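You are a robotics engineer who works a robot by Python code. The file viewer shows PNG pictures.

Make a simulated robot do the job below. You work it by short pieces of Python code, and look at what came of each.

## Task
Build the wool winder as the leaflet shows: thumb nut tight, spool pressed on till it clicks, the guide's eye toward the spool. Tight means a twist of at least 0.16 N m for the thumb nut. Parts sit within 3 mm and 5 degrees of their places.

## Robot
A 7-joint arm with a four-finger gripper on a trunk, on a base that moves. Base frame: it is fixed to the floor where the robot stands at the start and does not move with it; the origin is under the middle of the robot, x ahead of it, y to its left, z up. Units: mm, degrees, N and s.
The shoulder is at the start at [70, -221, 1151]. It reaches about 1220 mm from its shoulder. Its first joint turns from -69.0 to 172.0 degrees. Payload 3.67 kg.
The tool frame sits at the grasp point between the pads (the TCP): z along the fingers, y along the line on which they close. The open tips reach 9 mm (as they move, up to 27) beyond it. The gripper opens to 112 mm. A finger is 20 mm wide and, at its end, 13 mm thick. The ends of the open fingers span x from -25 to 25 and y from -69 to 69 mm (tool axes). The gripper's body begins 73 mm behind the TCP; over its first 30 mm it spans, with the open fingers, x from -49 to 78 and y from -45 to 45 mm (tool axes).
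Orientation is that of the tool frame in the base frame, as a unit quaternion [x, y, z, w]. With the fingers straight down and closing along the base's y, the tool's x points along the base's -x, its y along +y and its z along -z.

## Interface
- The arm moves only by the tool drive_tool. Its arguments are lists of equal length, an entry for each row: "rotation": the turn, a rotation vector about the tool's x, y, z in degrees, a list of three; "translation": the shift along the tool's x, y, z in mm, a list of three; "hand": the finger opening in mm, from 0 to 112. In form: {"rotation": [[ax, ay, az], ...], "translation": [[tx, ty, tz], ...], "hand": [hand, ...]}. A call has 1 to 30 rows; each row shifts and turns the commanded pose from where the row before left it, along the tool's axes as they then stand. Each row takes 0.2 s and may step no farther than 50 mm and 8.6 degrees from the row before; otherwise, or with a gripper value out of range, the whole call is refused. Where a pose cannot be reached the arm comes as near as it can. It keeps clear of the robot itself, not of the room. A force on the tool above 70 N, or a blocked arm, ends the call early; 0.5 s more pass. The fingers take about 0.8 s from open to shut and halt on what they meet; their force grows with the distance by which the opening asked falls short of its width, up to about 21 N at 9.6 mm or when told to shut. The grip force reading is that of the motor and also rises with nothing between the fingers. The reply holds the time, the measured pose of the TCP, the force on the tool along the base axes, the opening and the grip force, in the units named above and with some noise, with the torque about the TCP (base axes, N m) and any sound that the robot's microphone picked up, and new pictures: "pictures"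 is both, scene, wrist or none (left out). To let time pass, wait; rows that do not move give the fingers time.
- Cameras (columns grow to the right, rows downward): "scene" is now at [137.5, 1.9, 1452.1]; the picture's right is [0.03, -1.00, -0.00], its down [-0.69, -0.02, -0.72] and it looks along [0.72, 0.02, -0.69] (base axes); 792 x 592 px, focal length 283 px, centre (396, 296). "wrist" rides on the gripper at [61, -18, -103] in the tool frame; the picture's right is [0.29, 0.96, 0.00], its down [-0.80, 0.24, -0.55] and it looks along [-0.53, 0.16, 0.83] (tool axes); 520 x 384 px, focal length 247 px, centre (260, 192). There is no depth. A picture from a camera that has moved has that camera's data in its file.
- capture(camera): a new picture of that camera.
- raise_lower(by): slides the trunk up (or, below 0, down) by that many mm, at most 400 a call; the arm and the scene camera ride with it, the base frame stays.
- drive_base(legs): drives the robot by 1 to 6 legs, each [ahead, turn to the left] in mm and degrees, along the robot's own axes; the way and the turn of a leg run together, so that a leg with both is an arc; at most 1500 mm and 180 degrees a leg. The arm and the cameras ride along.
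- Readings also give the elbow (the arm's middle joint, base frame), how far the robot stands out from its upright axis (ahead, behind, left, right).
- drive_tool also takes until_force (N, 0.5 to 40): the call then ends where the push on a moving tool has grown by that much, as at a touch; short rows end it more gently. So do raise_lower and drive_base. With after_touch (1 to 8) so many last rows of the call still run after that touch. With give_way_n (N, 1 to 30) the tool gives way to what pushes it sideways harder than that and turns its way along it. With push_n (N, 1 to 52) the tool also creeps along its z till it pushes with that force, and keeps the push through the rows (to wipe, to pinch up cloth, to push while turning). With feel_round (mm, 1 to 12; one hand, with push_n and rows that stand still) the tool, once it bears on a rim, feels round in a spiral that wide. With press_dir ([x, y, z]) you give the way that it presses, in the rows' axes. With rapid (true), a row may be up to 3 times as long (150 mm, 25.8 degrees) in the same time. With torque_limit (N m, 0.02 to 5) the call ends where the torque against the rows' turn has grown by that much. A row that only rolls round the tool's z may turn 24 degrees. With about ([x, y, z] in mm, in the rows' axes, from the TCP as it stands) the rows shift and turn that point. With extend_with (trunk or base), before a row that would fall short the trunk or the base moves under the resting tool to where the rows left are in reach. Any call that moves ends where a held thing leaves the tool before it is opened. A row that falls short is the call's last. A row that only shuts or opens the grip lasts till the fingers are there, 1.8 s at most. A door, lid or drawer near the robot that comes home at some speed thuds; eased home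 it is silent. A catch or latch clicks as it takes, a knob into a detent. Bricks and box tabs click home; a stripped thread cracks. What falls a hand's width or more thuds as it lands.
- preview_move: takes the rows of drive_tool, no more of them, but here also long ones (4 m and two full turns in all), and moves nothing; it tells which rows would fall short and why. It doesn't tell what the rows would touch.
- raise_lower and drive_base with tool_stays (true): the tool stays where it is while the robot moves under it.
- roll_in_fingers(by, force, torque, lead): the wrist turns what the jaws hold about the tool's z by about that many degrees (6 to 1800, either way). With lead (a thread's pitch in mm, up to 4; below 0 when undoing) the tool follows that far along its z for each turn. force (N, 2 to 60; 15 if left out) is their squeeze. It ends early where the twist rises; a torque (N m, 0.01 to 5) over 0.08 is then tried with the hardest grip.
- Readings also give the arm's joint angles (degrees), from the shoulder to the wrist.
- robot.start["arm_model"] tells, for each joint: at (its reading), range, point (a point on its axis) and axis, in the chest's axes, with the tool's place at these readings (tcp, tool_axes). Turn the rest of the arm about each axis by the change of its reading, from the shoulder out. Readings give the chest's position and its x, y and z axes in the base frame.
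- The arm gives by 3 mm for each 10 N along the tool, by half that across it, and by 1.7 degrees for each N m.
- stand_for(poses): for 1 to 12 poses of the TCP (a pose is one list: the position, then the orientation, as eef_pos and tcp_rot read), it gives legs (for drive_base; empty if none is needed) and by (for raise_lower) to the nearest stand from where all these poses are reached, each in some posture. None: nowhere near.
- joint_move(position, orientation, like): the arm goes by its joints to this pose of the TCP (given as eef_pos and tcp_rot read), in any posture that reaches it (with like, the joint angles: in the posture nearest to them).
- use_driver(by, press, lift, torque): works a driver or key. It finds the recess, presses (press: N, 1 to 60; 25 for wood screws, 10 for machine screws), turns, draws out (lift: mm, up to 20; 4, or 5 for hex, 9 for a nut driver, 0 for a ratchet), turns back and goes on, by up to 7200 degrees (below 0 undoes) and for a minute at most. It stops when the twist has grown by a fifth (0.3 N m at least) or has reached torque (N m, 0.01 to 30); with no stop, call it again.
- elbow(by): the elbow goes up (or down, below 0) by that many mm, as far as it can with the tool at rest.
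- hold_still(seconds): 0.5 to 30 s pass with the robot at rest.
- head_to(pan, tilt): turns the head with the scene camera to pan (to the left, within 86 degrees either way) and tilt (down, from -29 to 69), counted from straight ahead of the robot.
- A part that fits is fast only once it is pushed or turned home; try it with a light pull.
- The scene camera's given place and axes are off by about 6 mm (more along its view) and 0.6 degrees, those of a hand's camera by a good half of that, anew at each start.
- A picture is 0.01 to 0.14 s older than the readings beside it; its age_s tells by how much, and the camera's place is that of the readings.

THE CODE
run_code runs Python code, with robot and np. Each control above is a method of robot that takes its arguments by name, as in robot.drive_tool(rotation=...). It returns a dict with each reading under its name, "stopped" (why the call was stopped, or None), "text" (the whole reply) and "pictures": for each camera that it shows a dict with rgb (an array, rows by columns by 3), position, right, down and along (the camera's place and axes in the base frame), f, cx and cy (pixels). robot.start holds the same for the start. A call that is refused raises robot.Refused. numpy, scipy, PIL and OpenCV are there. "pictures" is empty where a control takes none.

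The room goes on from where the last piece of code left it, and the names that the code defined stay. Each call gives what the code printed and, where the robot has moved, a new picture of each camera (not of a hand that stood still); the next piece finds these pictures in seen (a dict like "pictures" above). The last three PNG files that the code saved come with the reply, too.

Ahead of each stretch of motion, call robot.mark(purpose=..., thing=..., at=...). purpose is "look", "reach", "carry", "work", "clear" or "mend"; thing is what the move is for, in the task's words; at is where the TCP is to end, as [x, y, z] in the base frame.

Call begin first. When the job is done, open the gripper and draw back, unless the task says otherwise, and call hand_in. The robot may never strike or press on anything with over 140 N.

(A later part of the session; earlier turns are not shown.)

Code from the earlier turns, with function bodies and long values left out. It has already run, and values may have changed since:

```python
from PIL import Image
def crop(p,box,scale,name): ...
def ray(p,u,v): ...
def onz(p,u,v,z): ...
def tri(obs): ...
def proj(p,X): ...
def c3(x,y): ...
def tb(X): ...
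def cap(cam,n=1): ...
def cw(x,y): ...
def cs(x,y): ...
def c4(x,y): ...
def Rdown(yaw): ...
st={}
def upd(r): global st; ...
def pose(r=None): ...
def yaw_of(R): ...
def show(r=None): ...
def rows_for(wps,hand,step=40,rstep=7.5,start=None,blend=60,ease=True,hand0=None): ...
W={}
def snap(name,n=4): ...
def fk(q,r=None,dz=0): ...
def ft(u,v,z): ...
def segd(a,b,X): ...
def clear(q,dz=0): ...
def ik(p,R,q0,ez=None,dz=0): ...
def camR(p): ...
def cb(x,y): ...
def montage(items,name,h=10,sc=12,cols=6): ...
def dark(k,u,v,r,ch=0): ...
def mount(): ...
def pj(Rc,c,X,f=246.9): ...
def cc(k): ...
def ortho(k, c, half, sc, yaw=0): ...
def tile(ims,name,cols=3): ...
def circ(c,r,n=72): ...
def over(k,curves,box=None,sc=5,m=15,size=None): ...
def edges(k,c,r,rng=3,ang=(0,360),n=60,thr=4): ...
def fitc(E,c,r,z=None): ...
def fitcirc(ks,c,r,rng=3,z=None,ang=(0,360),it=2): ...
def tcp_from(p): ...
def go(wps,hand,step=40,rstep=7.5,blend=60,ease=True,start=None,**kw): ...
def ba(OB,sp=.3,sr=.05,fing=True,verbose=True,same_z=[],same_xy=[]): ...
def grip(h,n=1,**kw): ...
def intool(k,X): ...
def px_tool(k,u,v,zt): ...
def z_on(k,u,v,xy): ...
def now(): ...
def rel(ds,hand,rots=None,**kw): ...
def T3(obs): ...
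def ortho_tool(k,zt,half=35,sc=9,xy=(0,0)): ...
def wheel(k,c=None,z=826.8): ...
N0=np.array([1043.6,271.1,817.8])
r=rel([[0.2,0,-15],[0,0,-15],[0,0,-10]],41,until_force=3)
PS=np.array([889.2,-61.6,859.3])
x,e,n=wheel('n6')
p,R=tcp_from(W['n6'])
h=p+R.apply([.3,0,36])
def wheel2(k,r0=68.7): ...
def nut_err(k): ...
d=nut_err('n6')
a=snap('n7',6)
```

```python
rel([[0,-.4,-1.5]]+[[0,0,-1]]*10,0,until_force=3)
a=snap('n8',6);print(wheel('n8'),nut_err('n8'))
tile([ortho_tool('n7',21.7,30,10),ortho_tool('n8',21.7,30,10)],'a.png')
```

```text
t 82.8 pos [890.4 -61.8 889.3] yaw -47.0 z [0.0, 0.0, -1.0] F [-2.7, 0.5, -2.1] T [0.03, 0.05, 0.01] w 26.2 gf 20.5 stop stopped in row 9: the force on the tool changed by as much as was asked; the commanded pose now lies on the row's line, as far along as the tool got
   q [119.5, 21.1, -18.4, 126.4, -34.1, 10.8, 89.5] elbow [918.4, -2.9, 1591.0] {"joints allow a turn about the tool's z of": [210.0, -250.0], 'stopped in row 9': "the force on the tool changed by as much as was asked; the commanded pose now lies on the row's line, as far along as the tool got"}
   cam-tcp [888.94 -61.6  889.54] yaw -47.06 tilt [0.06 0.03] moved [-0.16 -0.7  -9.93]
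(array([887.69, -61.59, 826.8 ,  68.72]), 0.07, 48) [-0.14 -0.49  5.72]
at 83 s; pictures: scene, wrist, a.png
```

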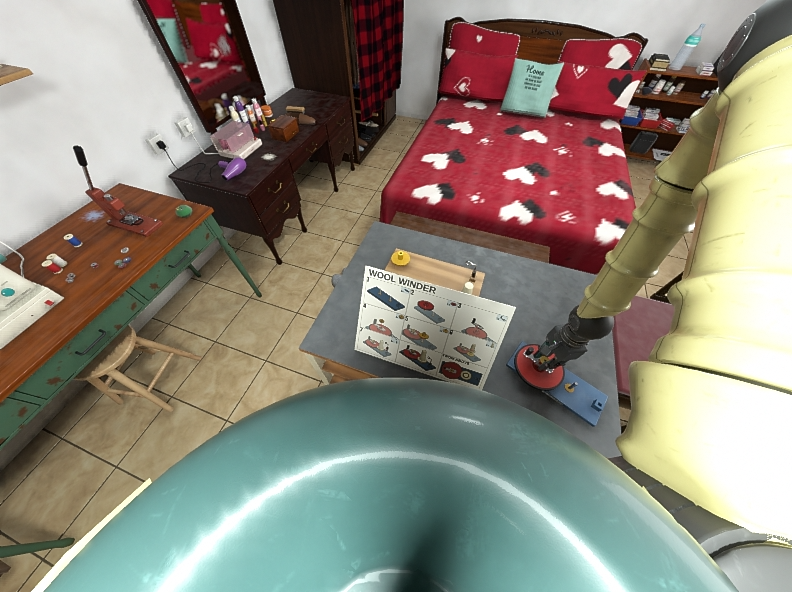

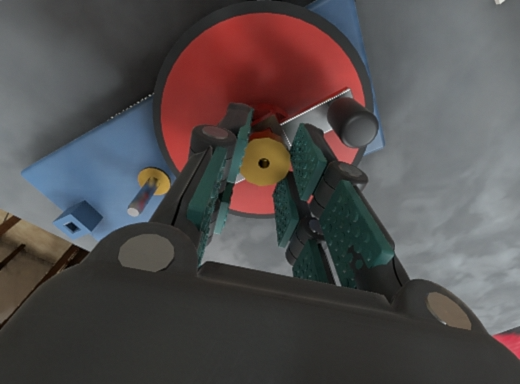

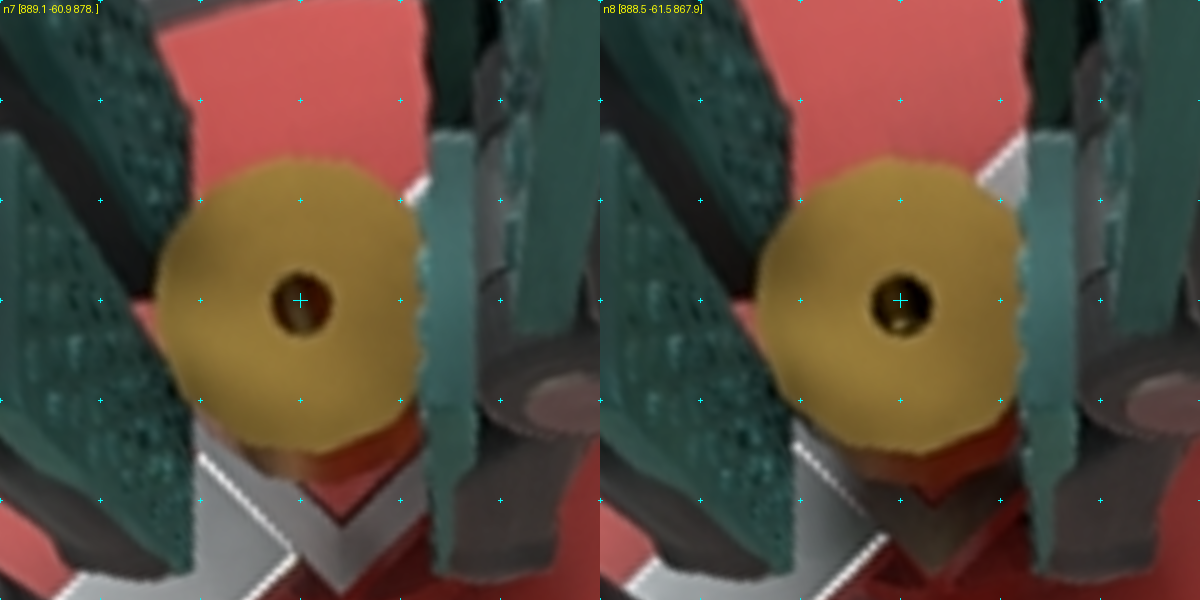

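```python
robot.mark(purpose="work",thing="thumb nut",at=[889,-62,884])
rel([[-.4,0,-.7]]+[[0,0,-.7]]*6,0,until_force=5)
a=snap('n9',6);print(wheel('n9'),nut_err('n9'));print(st['text'])
```

```text
t 84.0 pos [890.4 -61.8 889.3] yaw -47.1 z [0.0026, 0.001, -1.0] F [-2.0, 0.5, 1.3] T [-0.01, 0.0, 0.0] w 26.2 gf 21.2 stop stopped in row 3: the force on the tool changed by as much as was asked; the commanded pose now lies on the row's line, as far along as the tool got
   q [119.5, 21.1, -18.3, 126.4, -34.1, 10.8, 89.5] elbow [919.0, -4.7, 1590.4] {"joints allow a turn about the tool's z of": [210.0, -240.0], 'stopped in row 3': "the force on the tool changed by as much as was asked; the commanded pose now lies on the row's line, as far along as the tool got"}
   cam-tcp [888.95 -61.61 889.47] yaw -47.10 tilt [0.13 0.06] moved [ 0.01 -0.   -0.07]
(array([887.67, -61.57, 826.8 ,  68.67]), 0.06, 49) [-0.14 -0.5   5.7 ]
time: 84.0
eef_pos: [890.4, -61.8, 889.3]
tcp_rot: [0.4, 0.917, 0.001, 0.001]
contact_force: [-2.0, 0.5, 1.3]
wrist_torque: [-0.01, 0.0, 0.0]
grip_width: 26.2
finger_force: 21.2
joint angles: [119.5, 21.1, -18.3, 126.4, -34.1, 10.8, 89.5]
elbow: [919.0, -4.7, 1590.4]
joints allow a turn about the tool's z of: [210.0, -240.0]
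trunk travel left (down, up): [-830.0, 10.0]
robot x, y, heading: [258.1, 38.1, 36.0]
stands out: [593.0, 280.0, 300.0, 512.0]
chest position: [262.8, 39.3, 1380.3]
chest axes: [[0.8103, 0.5861, -0.0001], [-0.5861, 0.8103, 0.0003], [0.0002, -0.0002, 1.0]]
head pan, tilt: [0.1, 55.0]
stopped in row 3: the force on the tool changed by as much as was asked; the commanded pose now lies on the row's line, as far along as the tool got
at 84 s; pictures: scene, wrist
```

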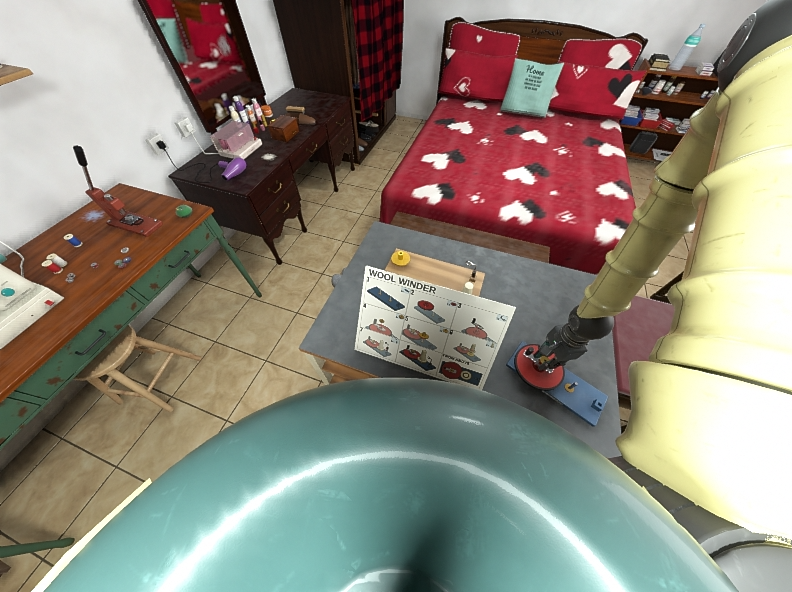

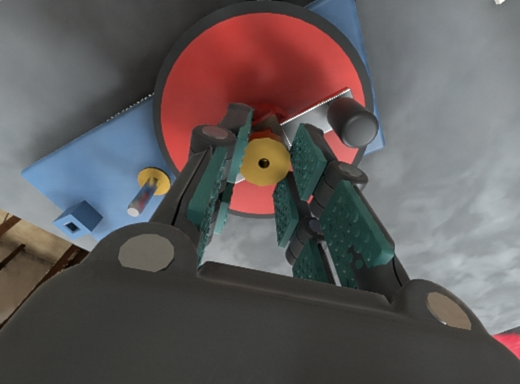

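```python
r=upd(robot.roll_in_fingers(by=360,force=15,torque=0.22,lead=1.0));print(r['text']);show()
a=snap('n10',6);print(now()[0],wheel('n10'),nut_err('n10'))
crop(a,(120,0,420,260),4,'a.png')
```

```text
time: 98.0
eef_pos: [889.2, -62.0, 889.4]
tcp_rot: [0.916, -0.402, 0.001, 0.002]
contact_force: [0.4, 0.1, -0.6]
mean force: [-0.37, -0.33, 0.6]
wrist_torque: [-0.03, 0.01, 0.04]
grip_width: 40.1
finger_force: 0.1
joint angles: [127.1, 58.3, 0.1, 126.5, 67.0, 34.3, 148.2]
elbow: [905.2, -320.1, 1515.1]
trunk travel left (down, up): [-830.0, 10.0]
robot x, y, heading: [258.1, 38.2, 36.0]
stands out: [514.0, 280.0, 300.0, 764.0]
chest position: [264.9, 36.9, 1381.6]
chest axes: [[0.8102, 0.5861, -0.001], [-0.5861, 0.8102, 0.0013], [0.0016, -0.0005, 1.0]]
head pan, tilt: [0.1, 55.0]
fingers rolled: 360.0
strokes: 3
t 98.0 pos [889.2 -62.  889.4] yaw 132.6 z [0.0002, -0.0045, -1.0] F [0.4, 0.1, -0.6] T [-0.03, 0.01, 0.04] w 40.1 gf 0.1 stop None
   q [127.1, 58.3, 0.1, 126.5, 67.0, 34.3, 148.2] elbow [905.2, -320.1, 1515.1] {'mean force': [-0.37, -0.33, 0.6], 'fingers rolled': 360.0, 'strokes': 3}
[889.88 -61.18 889.06] (array([889.02, -60.79, 826.8 ,  68.78]), 0.09, 56) [-0.75  0.29  6.54]
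at 98 s; pictures: scene, wrist, a.png
```

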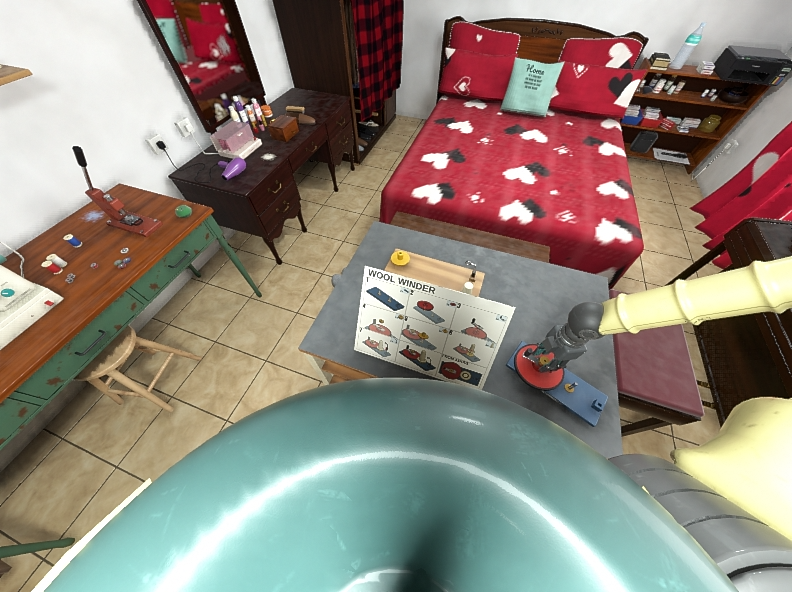

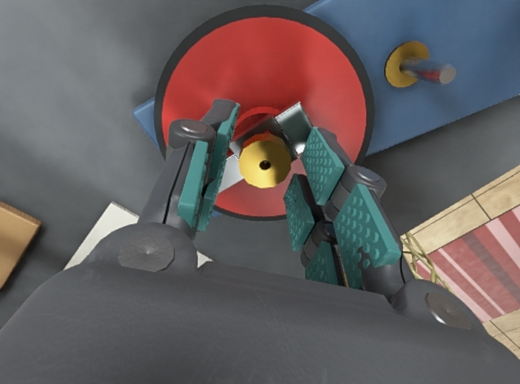

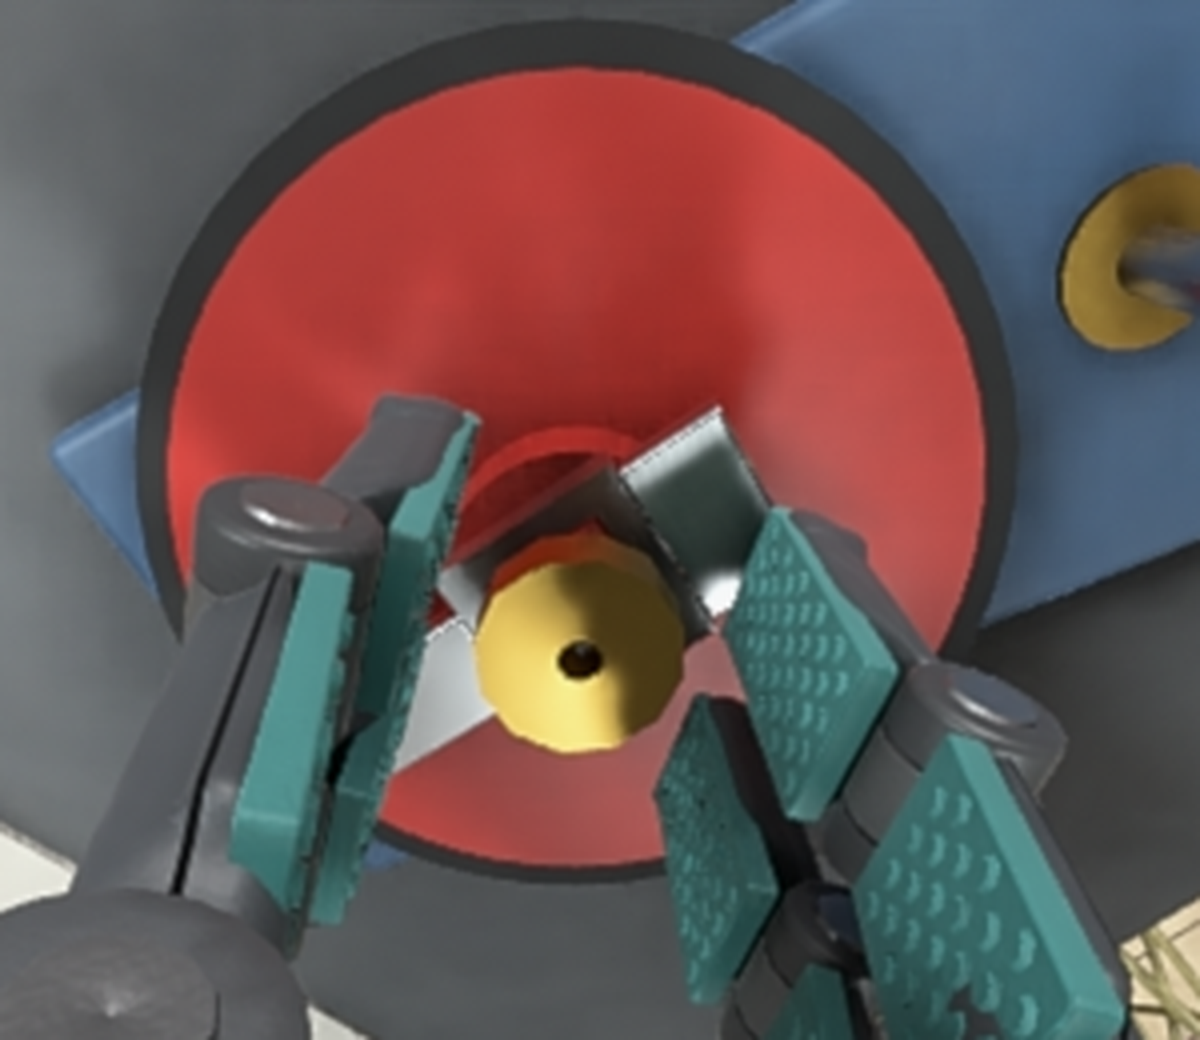

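```python
def nut_h(k):
    wc=wheel2(k);c=wc+[.5,-.2,40];uv=proj(cc(k),c);_,u,v=dark(k,*uv,8)
    X=z_on(k,u,v,c);x,e,n=fitcirc([k],X,14.7,1.5,z=X[2]);cam=cc(k)['position'];X2=cam+(x[:3]-cam)*14.7/x[3]
    return X-wc,X2-wc,x[3],e
for k in ['n8','n9','n10']: print(k,nut_h(k))
tile([ortho(k,wheel2(k)+[0,0,20],80,4.4,85.3) for k in ['c8','n9','n10']],'a.png',2)
```

```text
n8 (array([ 0.64,  0.05, 40.3 ]), array([ 0.91,  0.28, 40.04]), np.float64(14.66899419534498), 0.19)
n9 (array([ 0.64,  0.06, 40.32]), array([ 0.93,  0.29, 40.05]), np.float64(14.667973303556472), 0.19)
n10 (array([-0.32, -1.79, 38.55]), array([-0.15, -0.11, 39.46]), np.float64(14.80883819234428), 0.17)
at 98 s; pictures: a.png
```

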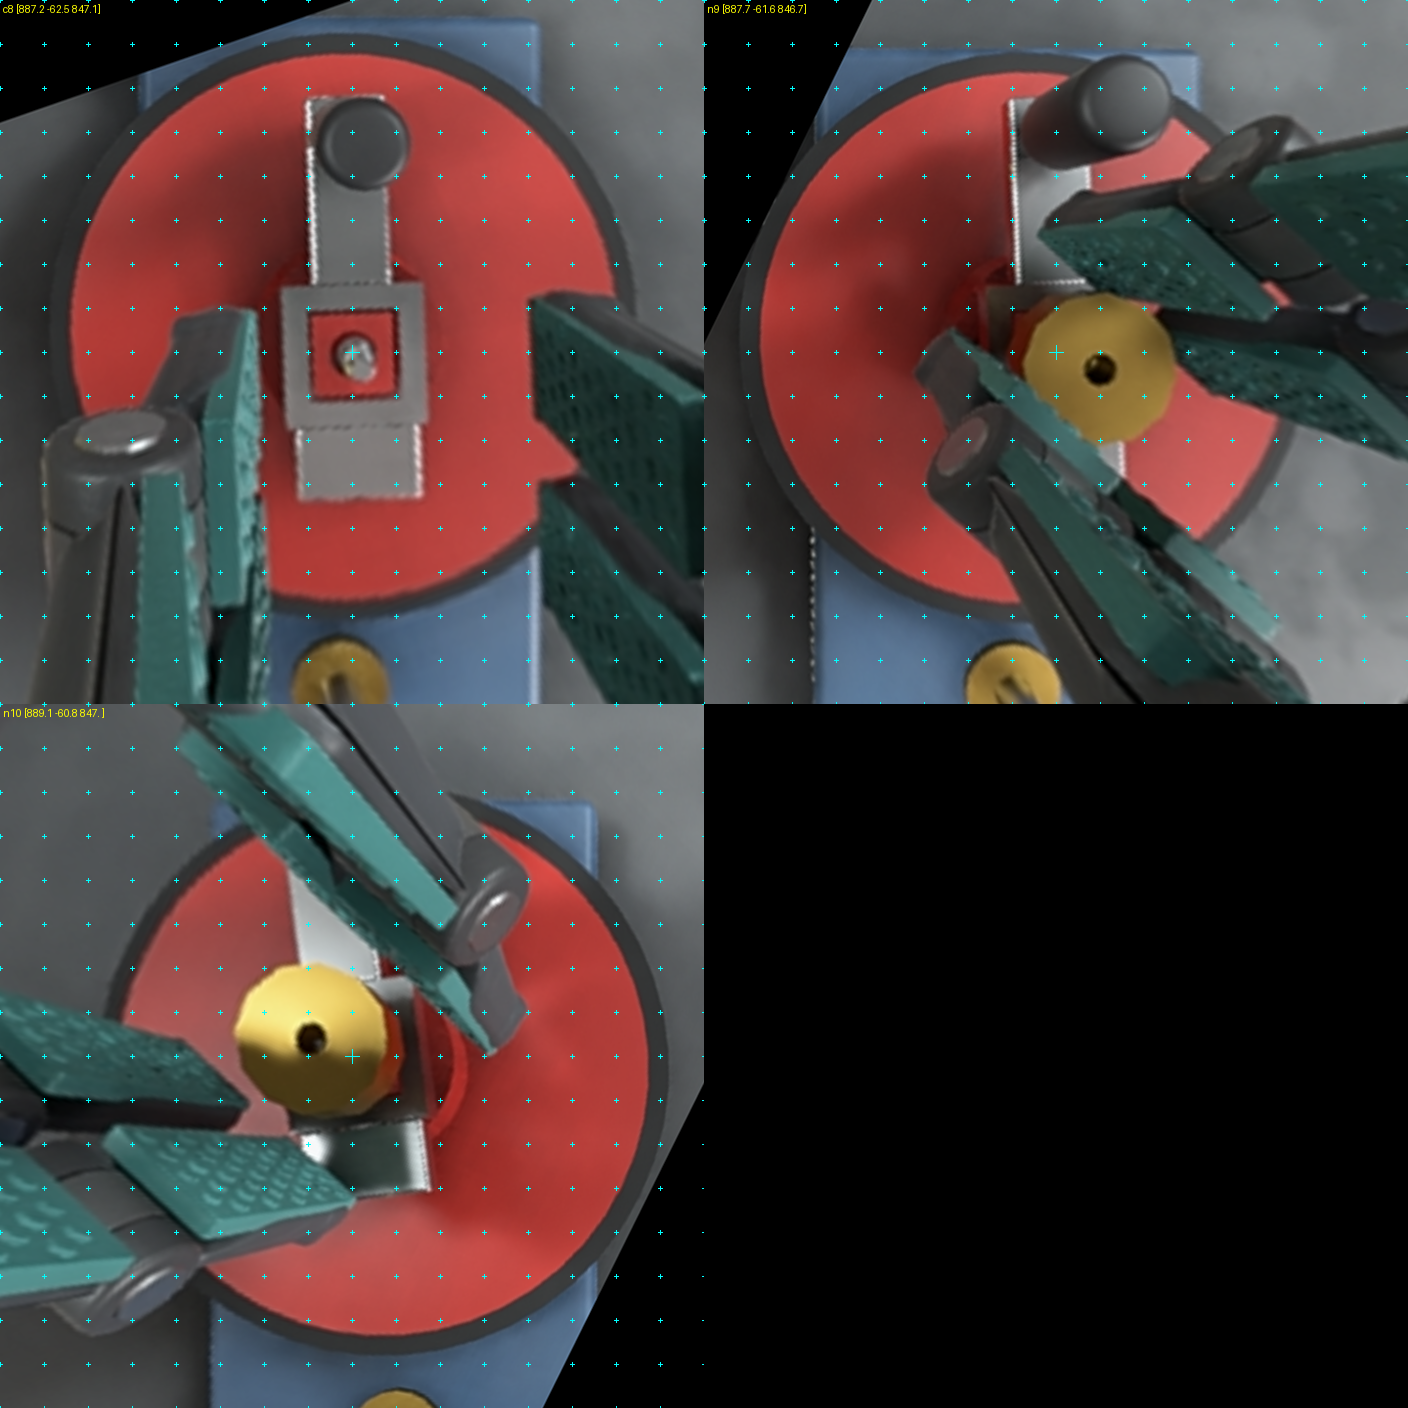

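```python
r=upd(robot.roll_in_fingers(by=1800,force=15,torque=0.22,lead=1.0));print(r['text']);show()
a=snap('n11',6);print(now()[0],wheel('n11'),nut_err('n11'),nut_h('n11'))
crop(a,(120,0,420,260),4,'a.png')
tile([ortho(k,wheel2(k)+[0,0,20],80,4.4,85.3) for k in ['n11']],'b.png',2)
```

```text
time: 155.1
eef_pos: [889.2, -62.0, 890.2]
tcp_rot: [0.998, 0.056, 0.001, 0.009]
contact_force: [0.2, 0.7, -0.1]
mean force: [-0.2, 0.86, 0.26]
wrist_torque: [-0.06, -0.01, 0.03]
grip_width: 39.1
finger_force: 0.1
joint angles: [126.7, 60.2, 1.9, 126.4, 67.2, 37.2, 93.3]
elbow: [899.2, -330.0, 1505.7]
trunk travel left (down, up): [-830.0, 10.0]
robot x, y, heading: [258.0, 38.1, 36.0]
stands out: [535.0, 280.0, 300.0, 772.0]
chest position: [263.3, 37.5, 1380.8]
chest axes: [[0.8103, 0.586, -0.0002], [-0.586, 0.8103, 0.0008], [0.0006, -0.0005, 1.0]]
head pan, tilt: [0.1, 55.0]
fingers rolled: 1083.0
strokes: 8
stopped: the twist at the wrist rose to the torque asked for
t 155.1 pos [889.2 -62.  890.2] yaw -173.6 z [0.003, -0.0179, -0.9998] F [0.2, 0.7, -0.1] T [-0.06, -0.01, 0.03] w 39.1 gf 0.1 stop the twist at the wrist rose to the torque asked for
   q [126.7, 60.2, 1.9, 126.4, 67.2, 37.2, 93.3] elbow [899.2, -330.0, 1505.7] {'mean force': [-0.2, 0.86, 0.26], 'fingers rolled': 1083.0, 'strokes': 8}
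[889.42 -61.4  889.76] (array([889.51, -60.49, 826.8 ,  68.63]), 0.08, 52) [-0.06  1.02  5.51] (array([ 0.54, -0.28, 40.26]), array([ 0.28, -0.28, 37.88]), np.float64(14.420352638244177), 0.12)
at 155 s; pictures: scene, wrist, a.png, b.png
```

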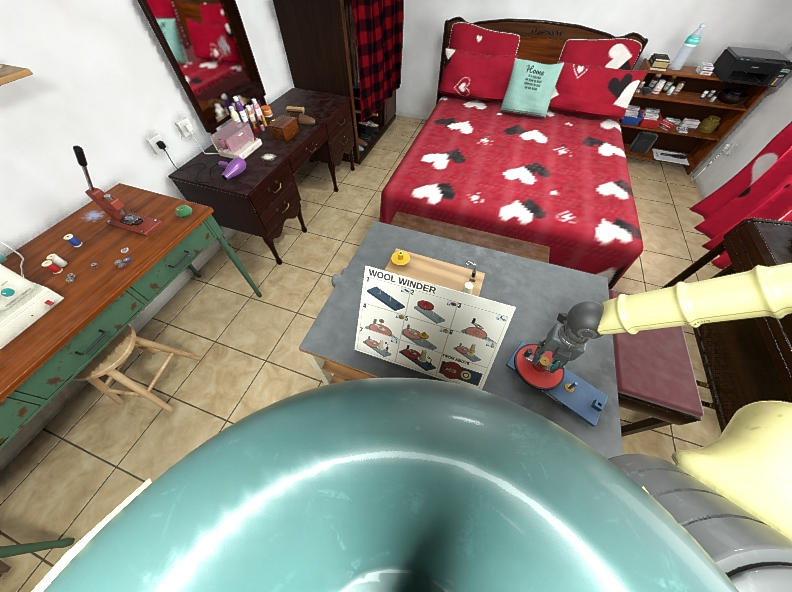

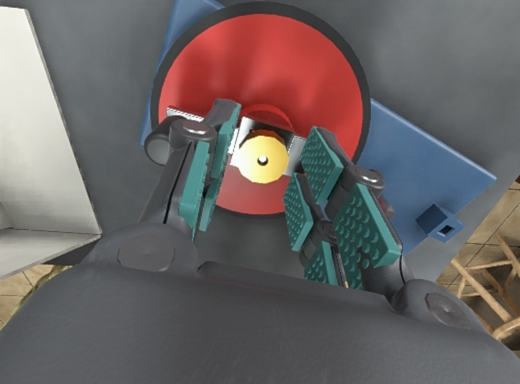

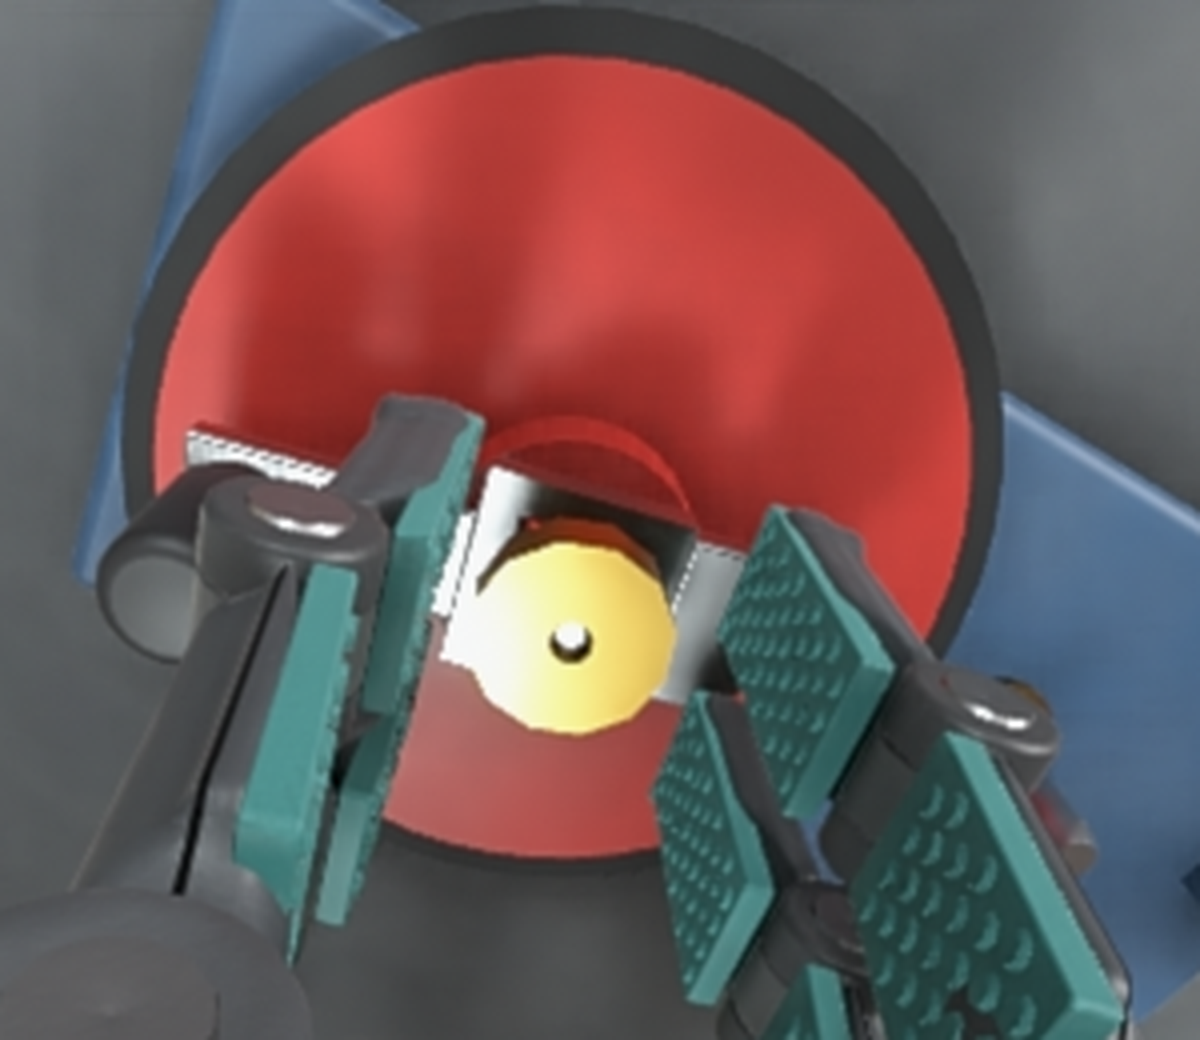

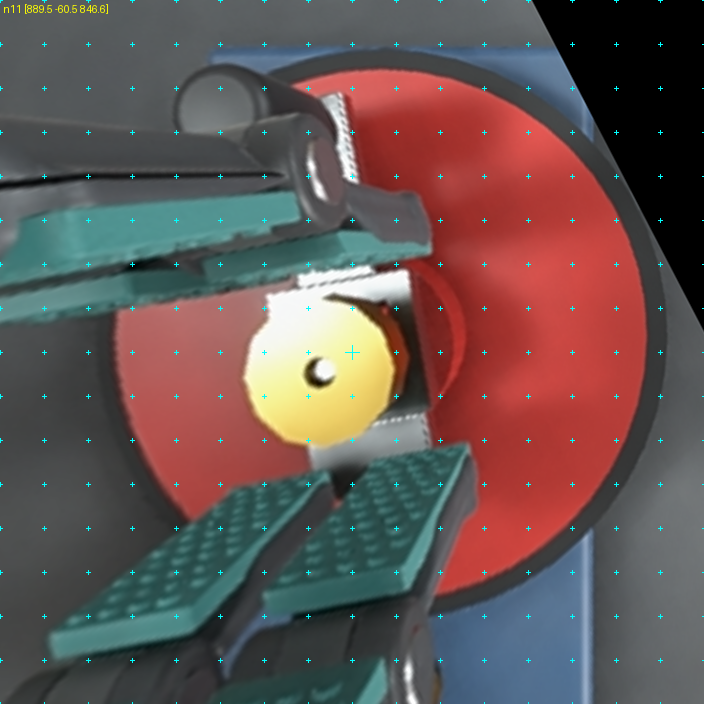

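```python
robot.mark(purpose="clear",thing="thumb nut",at=[892,-61,940])
go([([890,-61,940],Rdown(-173))],39,step=25)
a=snap('n12',6)
wc=wheel2('n12');print(wc,fitcirc(['n11','n12'],wc+[0,0,36],14.7,2))
for k in ['n11','n12']:
    wc=wheel2(k);x,e,n=fitcirc([k],wc+[0,0,36],14.7,2,z=wc[2]+36);cam=cc(k)['position'];print(k,x-[*wc,0],e,cam+(x[:3]-cam)*14.7/x[3]-wc)
Y,e=T3([dark('c4',219,254.3,6),dark('n5',503.5,214,5)]);print(Y,e)
tile([over(k,[circ(Y,10,30),circ(Y-[0,0,30],37)],size=660) for k in ['c1','c4','n5','n1']],'a.png',2)
tile([ortho('n12',wheel2('n12')+[0,0,20],80,6,85.3)],'b.png')
```

```text
t 156.3 pos [888.8 -61.4 940.2] yaw -173.0 z [0.0001, -0.002, -1.0] F [0.0, -0.2, 0.3] T [0.0, -0.03, -0.01] w 39.5 gf 0.0 stop None
   q [137.3, 59.4, -4.2, 129.6, 73.5, 37.6, 88.0] elbow [877.7, -344.1, 1549.7] {"joints allow a turn about the tool's z of": [90.0, -360.0]}
   cam-tcp [890.36 -61.01 940.02] yaw -173.05 tilt [ 0.06 -0.18] err [ 0.36 -0.01  0.02]
[890.51 -61.21 826.81] (array([892.06, -60.06, 869.28,  14.25]), 0.3, 113)
n11 [-0.57 -0.67 36.   14.92] 0.13 [ 0.29 -0.26 37.92]
n12 [-0.32 -0.45 36.   14.82] 0.2 [ 0.15 -0.22 37.47]
[1000.55  553.43  847.9 ] [0.9, 0.9]
at 156 s; pictures: scene, wrist, a.png, b.png
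```

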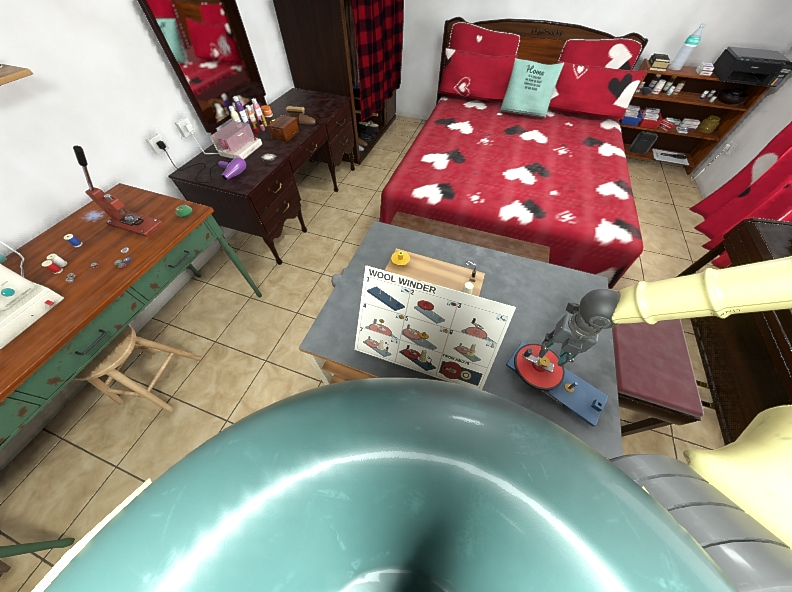

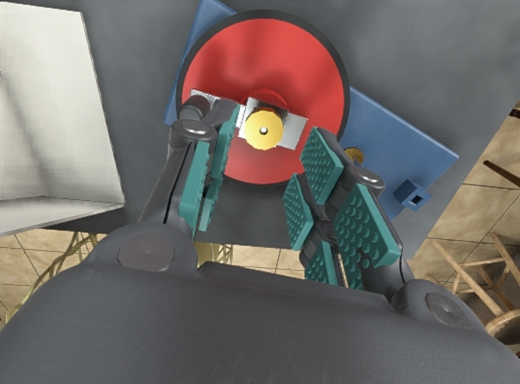

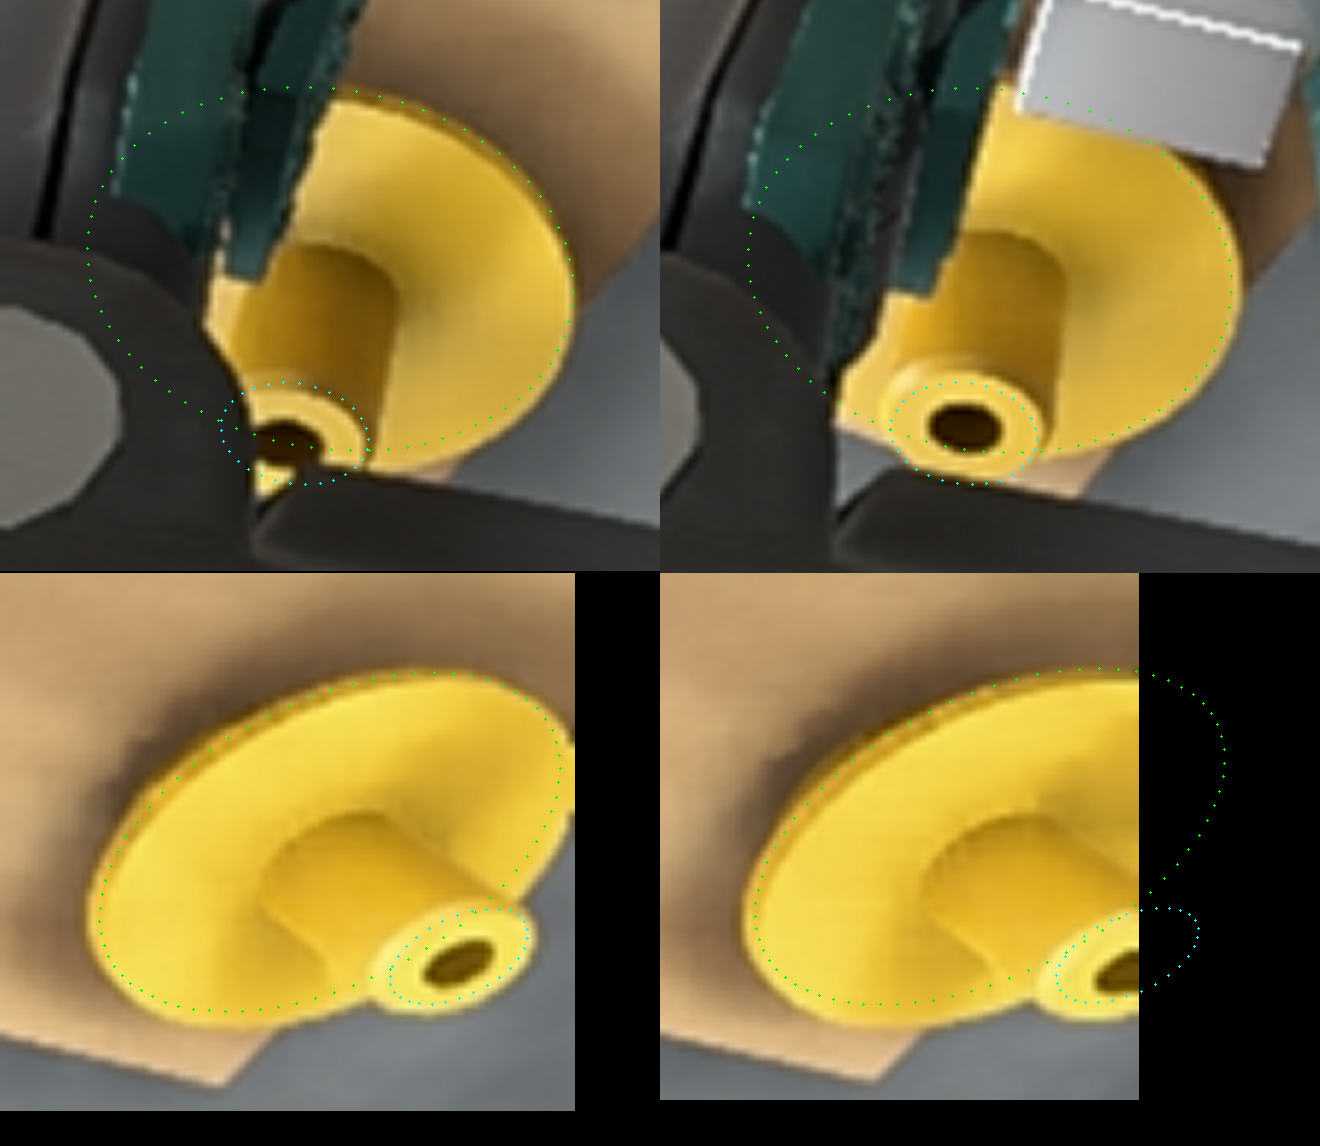

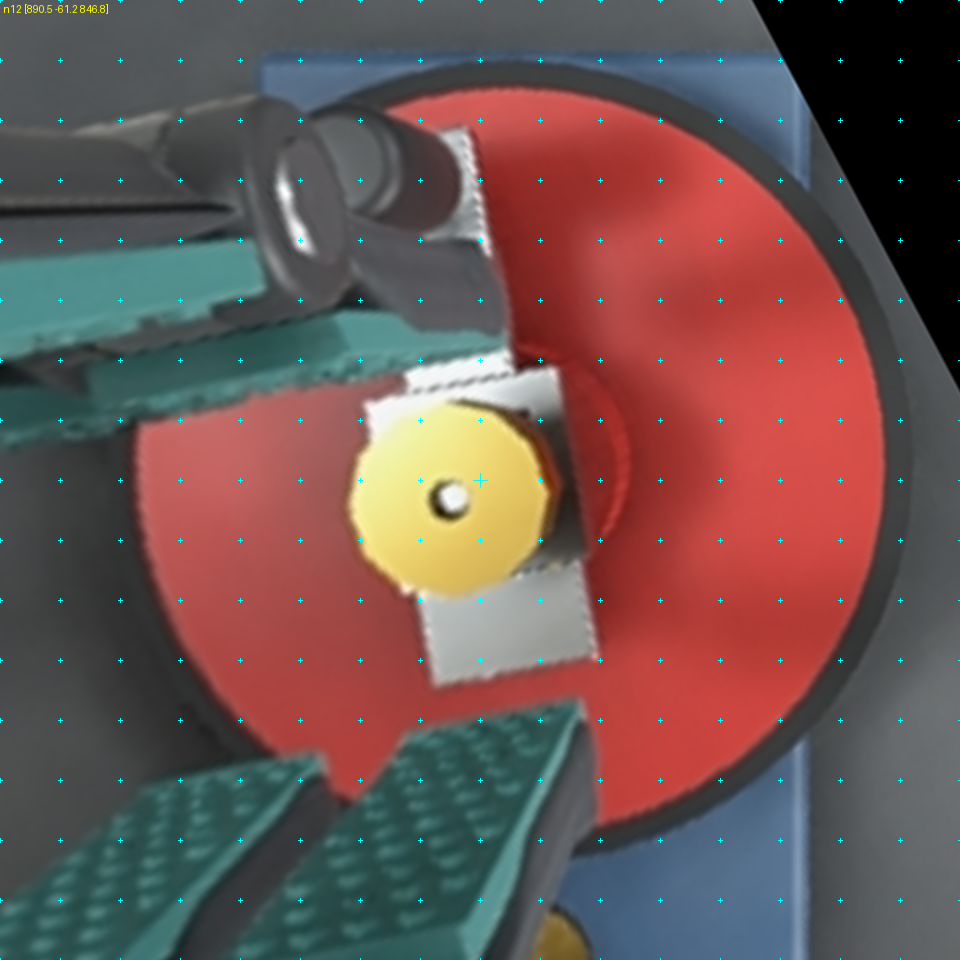

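```python
Y=np.array([1001,554,849.])
robot.mark(purpose="reach",thing="yellow spindle",at=[1001,554,858])
wp=[([1020,20,975],Rdown(-168)),([1040,330,975],Rdown(-158)),([1008,520,960],Rdown(-151)),([Y[0],Y[1],915],Rdown(-150))]
rows=rows_for(wp,40,45,7.5,start=now(),blend=80);print(len(rows['hand']),robot.preview_move(**rows)['text'])
go(wp,39,step=45,blend=80)
print(clear(st['joint angles']))
a=snap('y1',6)
crop(a,(0,0,520,384),2.6,'a.png')
o=dark('y1',*proj(cc('y1'),Y),9);print(o,T3([o,dark('c4',219,254.3,6),dark('n5',503.5,214,5)]))
print(fitcirc(['y1','n5'],[*Y[:2],820],38,3))
```

```text
17 every row is in reach
t 160.2 pos [1001.1  554.7  916. ] yaw -150.2 z [0.0005, -0.0019, -1.0] F [0.3, -0.2, -0.7] T [0.04, -0.03, 0.0] w 39.3 gf 0.0 stop None
   q [95.4, 7.5, 43.9, 63.0, 120.0, 54.0, 49.5] elbow [894.8, 171.0, 1406.0] {"joints allow a turn about the tool's z of": [140.0, -220.0]}
   cam-tcp [1000.81  555.33  916.25] yaw -150.27 tilt [ 0.02 -0.04] err [-0.19  1.33  1.25]
[335, 300, 264, 268]
('y1', np.float64(263.97), np.float64(134.08)) (array([1000.86,  554.51,  847.06]), [0.6, 1.2, 0.9])
(array([1000.87,  555.35,  819.72,   38.33]), 0.16, 105)
at 160 s; pictures: scene, wrist, a.png
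```

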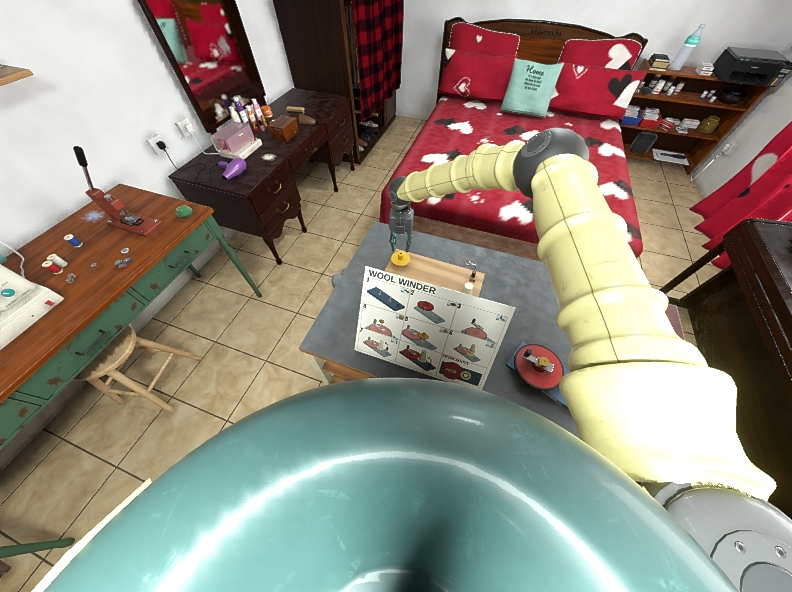

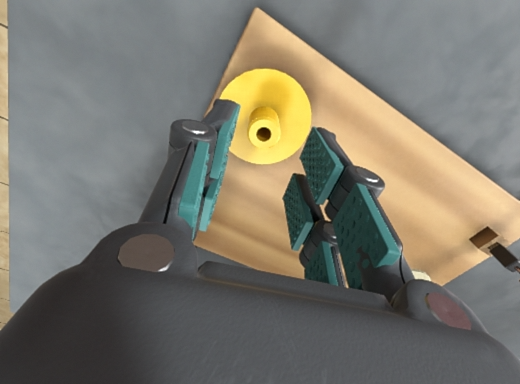

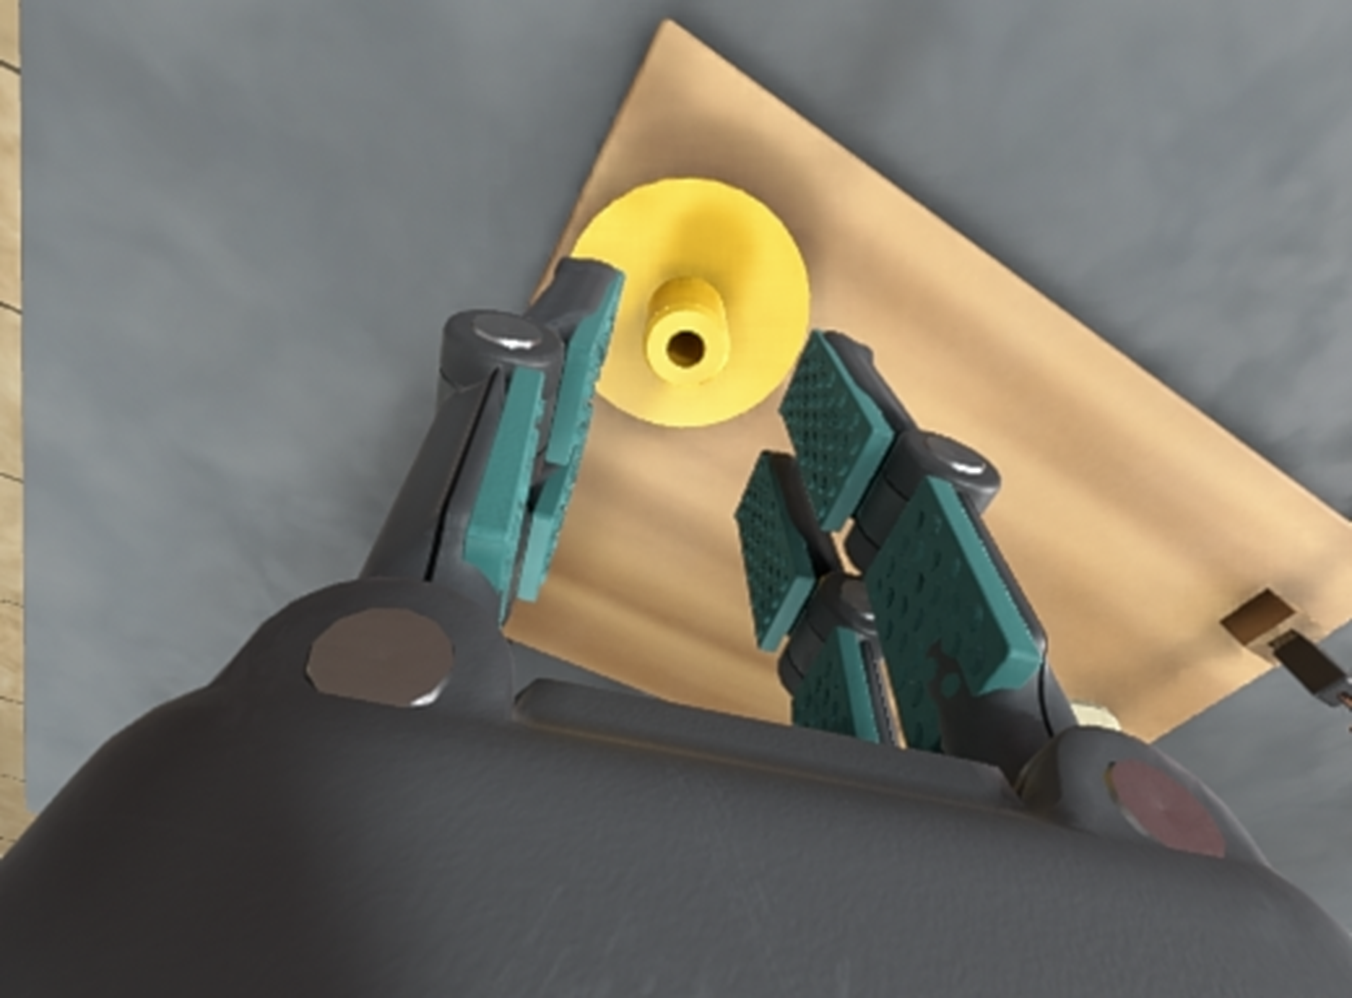

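```python
x,e,n=fitcirc(['y1'],[1001,555,820],38.2,2,z=820);p,R=tcp_from(W['y1']);d=x[:3]-p;print(x,d)
rel([[d[0]*.6,d[1]*.6,-15],[0,0,-28],[0,0,-17]],39)
a=snap('y2',4)
x,e,n=fitcirc(['y2'],[1001,555,820],38.2,2,z=820);print(x,intool('y2',x[:3]))
grip(0)
a=snap('y3',4)
robot.mark(purpose="carry",thing="yellow spindle",at=[881,-162,868])
rel([[0,0,10],[0,-2,25],[0,-4,20]],0)
a=snap('y4',6)
def held_circ(k,zt,r,rng=2):
    p,R=tcp_from(W[k]);c=p+R.apply([0,0,zt]);x,e,n=fitcirc([k],c,r,rng,z=c[2]);return intool(k,x[:3]),x[3],e,n
for k in ['y2','y3','y4']:
    _,u,v=dark(k,263,178,13);print(k,u,v,px_tool(k,u,v,8.5),held_circ(k,36,38.2))
tile([Image.fromarray(W[k]['rgb']).crop((170,60,370,260)).resize((600,600),Image.LANCZOS) for k in ['y2','y3','y4']],'a.png',2)
```

```text
[1000.91  555.43  820.     38.33] [  0.2   -0.1  -96.34]
t 161.1 pos [1001.9  554.2  854.4] yaw -150.2 z [0.0019, 0.0005, -1.0] F [-0.1, 0.6, -0.5] T [0.02, 0.05, 0.01] w 39.3 gf 0.0 stop None
   q [90.1, 6.0, 43.7, 58.2, 118.9, 52.2, 48.2] elbow [889.0, 180.9, 1361.5] {"joints allow a turn about the tool's z of": [140.0, -220.0]}
   cam-tcp [1001.04  554.43  854.62] yaw -150.33 tilt [ 0.13 -0.02] moved [  0.23  -0.9  -61.64]
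[1000.64  554.25  820.     38.24] [-0.27  0.1  34.69]
t 161.9 pos [1001.1  555.1  853.5] yaw -150.2 z [0.0019, 0.0005, -1.0] F [-0.2, -0.3, -0.1] T [0.02, -0.01, -0.01] w 21.3 gf 21.0 stop None
   q [90.0, 6.0, 43.7, 58.2, 118.9, 52.1, 48.2] elbow [889.2, 179.0, 1359.3] {'mean force': [0.26, -0.16, -0.19], "joints allow a turn about the tool's z of": [140.0, -220.0]}
t 162.9 pos [1002.   547.4  910.7] yaw -150.2 z [0.0019, 0.0005, -1.0] F [-0.5, -0.6, -1.0] T [0.01, -0.03, 0.02] w 21.7 gf 20.9 stop None
   q [95.2, 8.4, 44.3, 64.1, 118.8, 53.5, 50.1] elbow [899.9, 163.7, 1405.0] {"joints allow a turn about the tool's z of": [140.0, -220.0]}
   cam-tcp [1001.43  547.95  911.55] yaw -150.30 tilt [0.08 0.07] moved [-0.15 -6.33 56.63]
y2 265.03 178.62 [-1.16  0.78  8.5 ] (array([-0.88,  0.4 , 36.  ]), np.float64(38.600859843567434), 0.26, 54)
y3 264.68 179.36 [-1.63  0.74  8.5 ] (array([-1.09,  0.13, 36.  ]), np.float64(38.68305695682344), 0.27, 53)
y4 264.74 179.36 [-1.62  0.77  8.5 ] (array([-1.16, -0.1 , 36.  ]), np.float64(38.78633519936043), 0.25, 55)
at 163 s; pictures: scene, wrist, a.png
```

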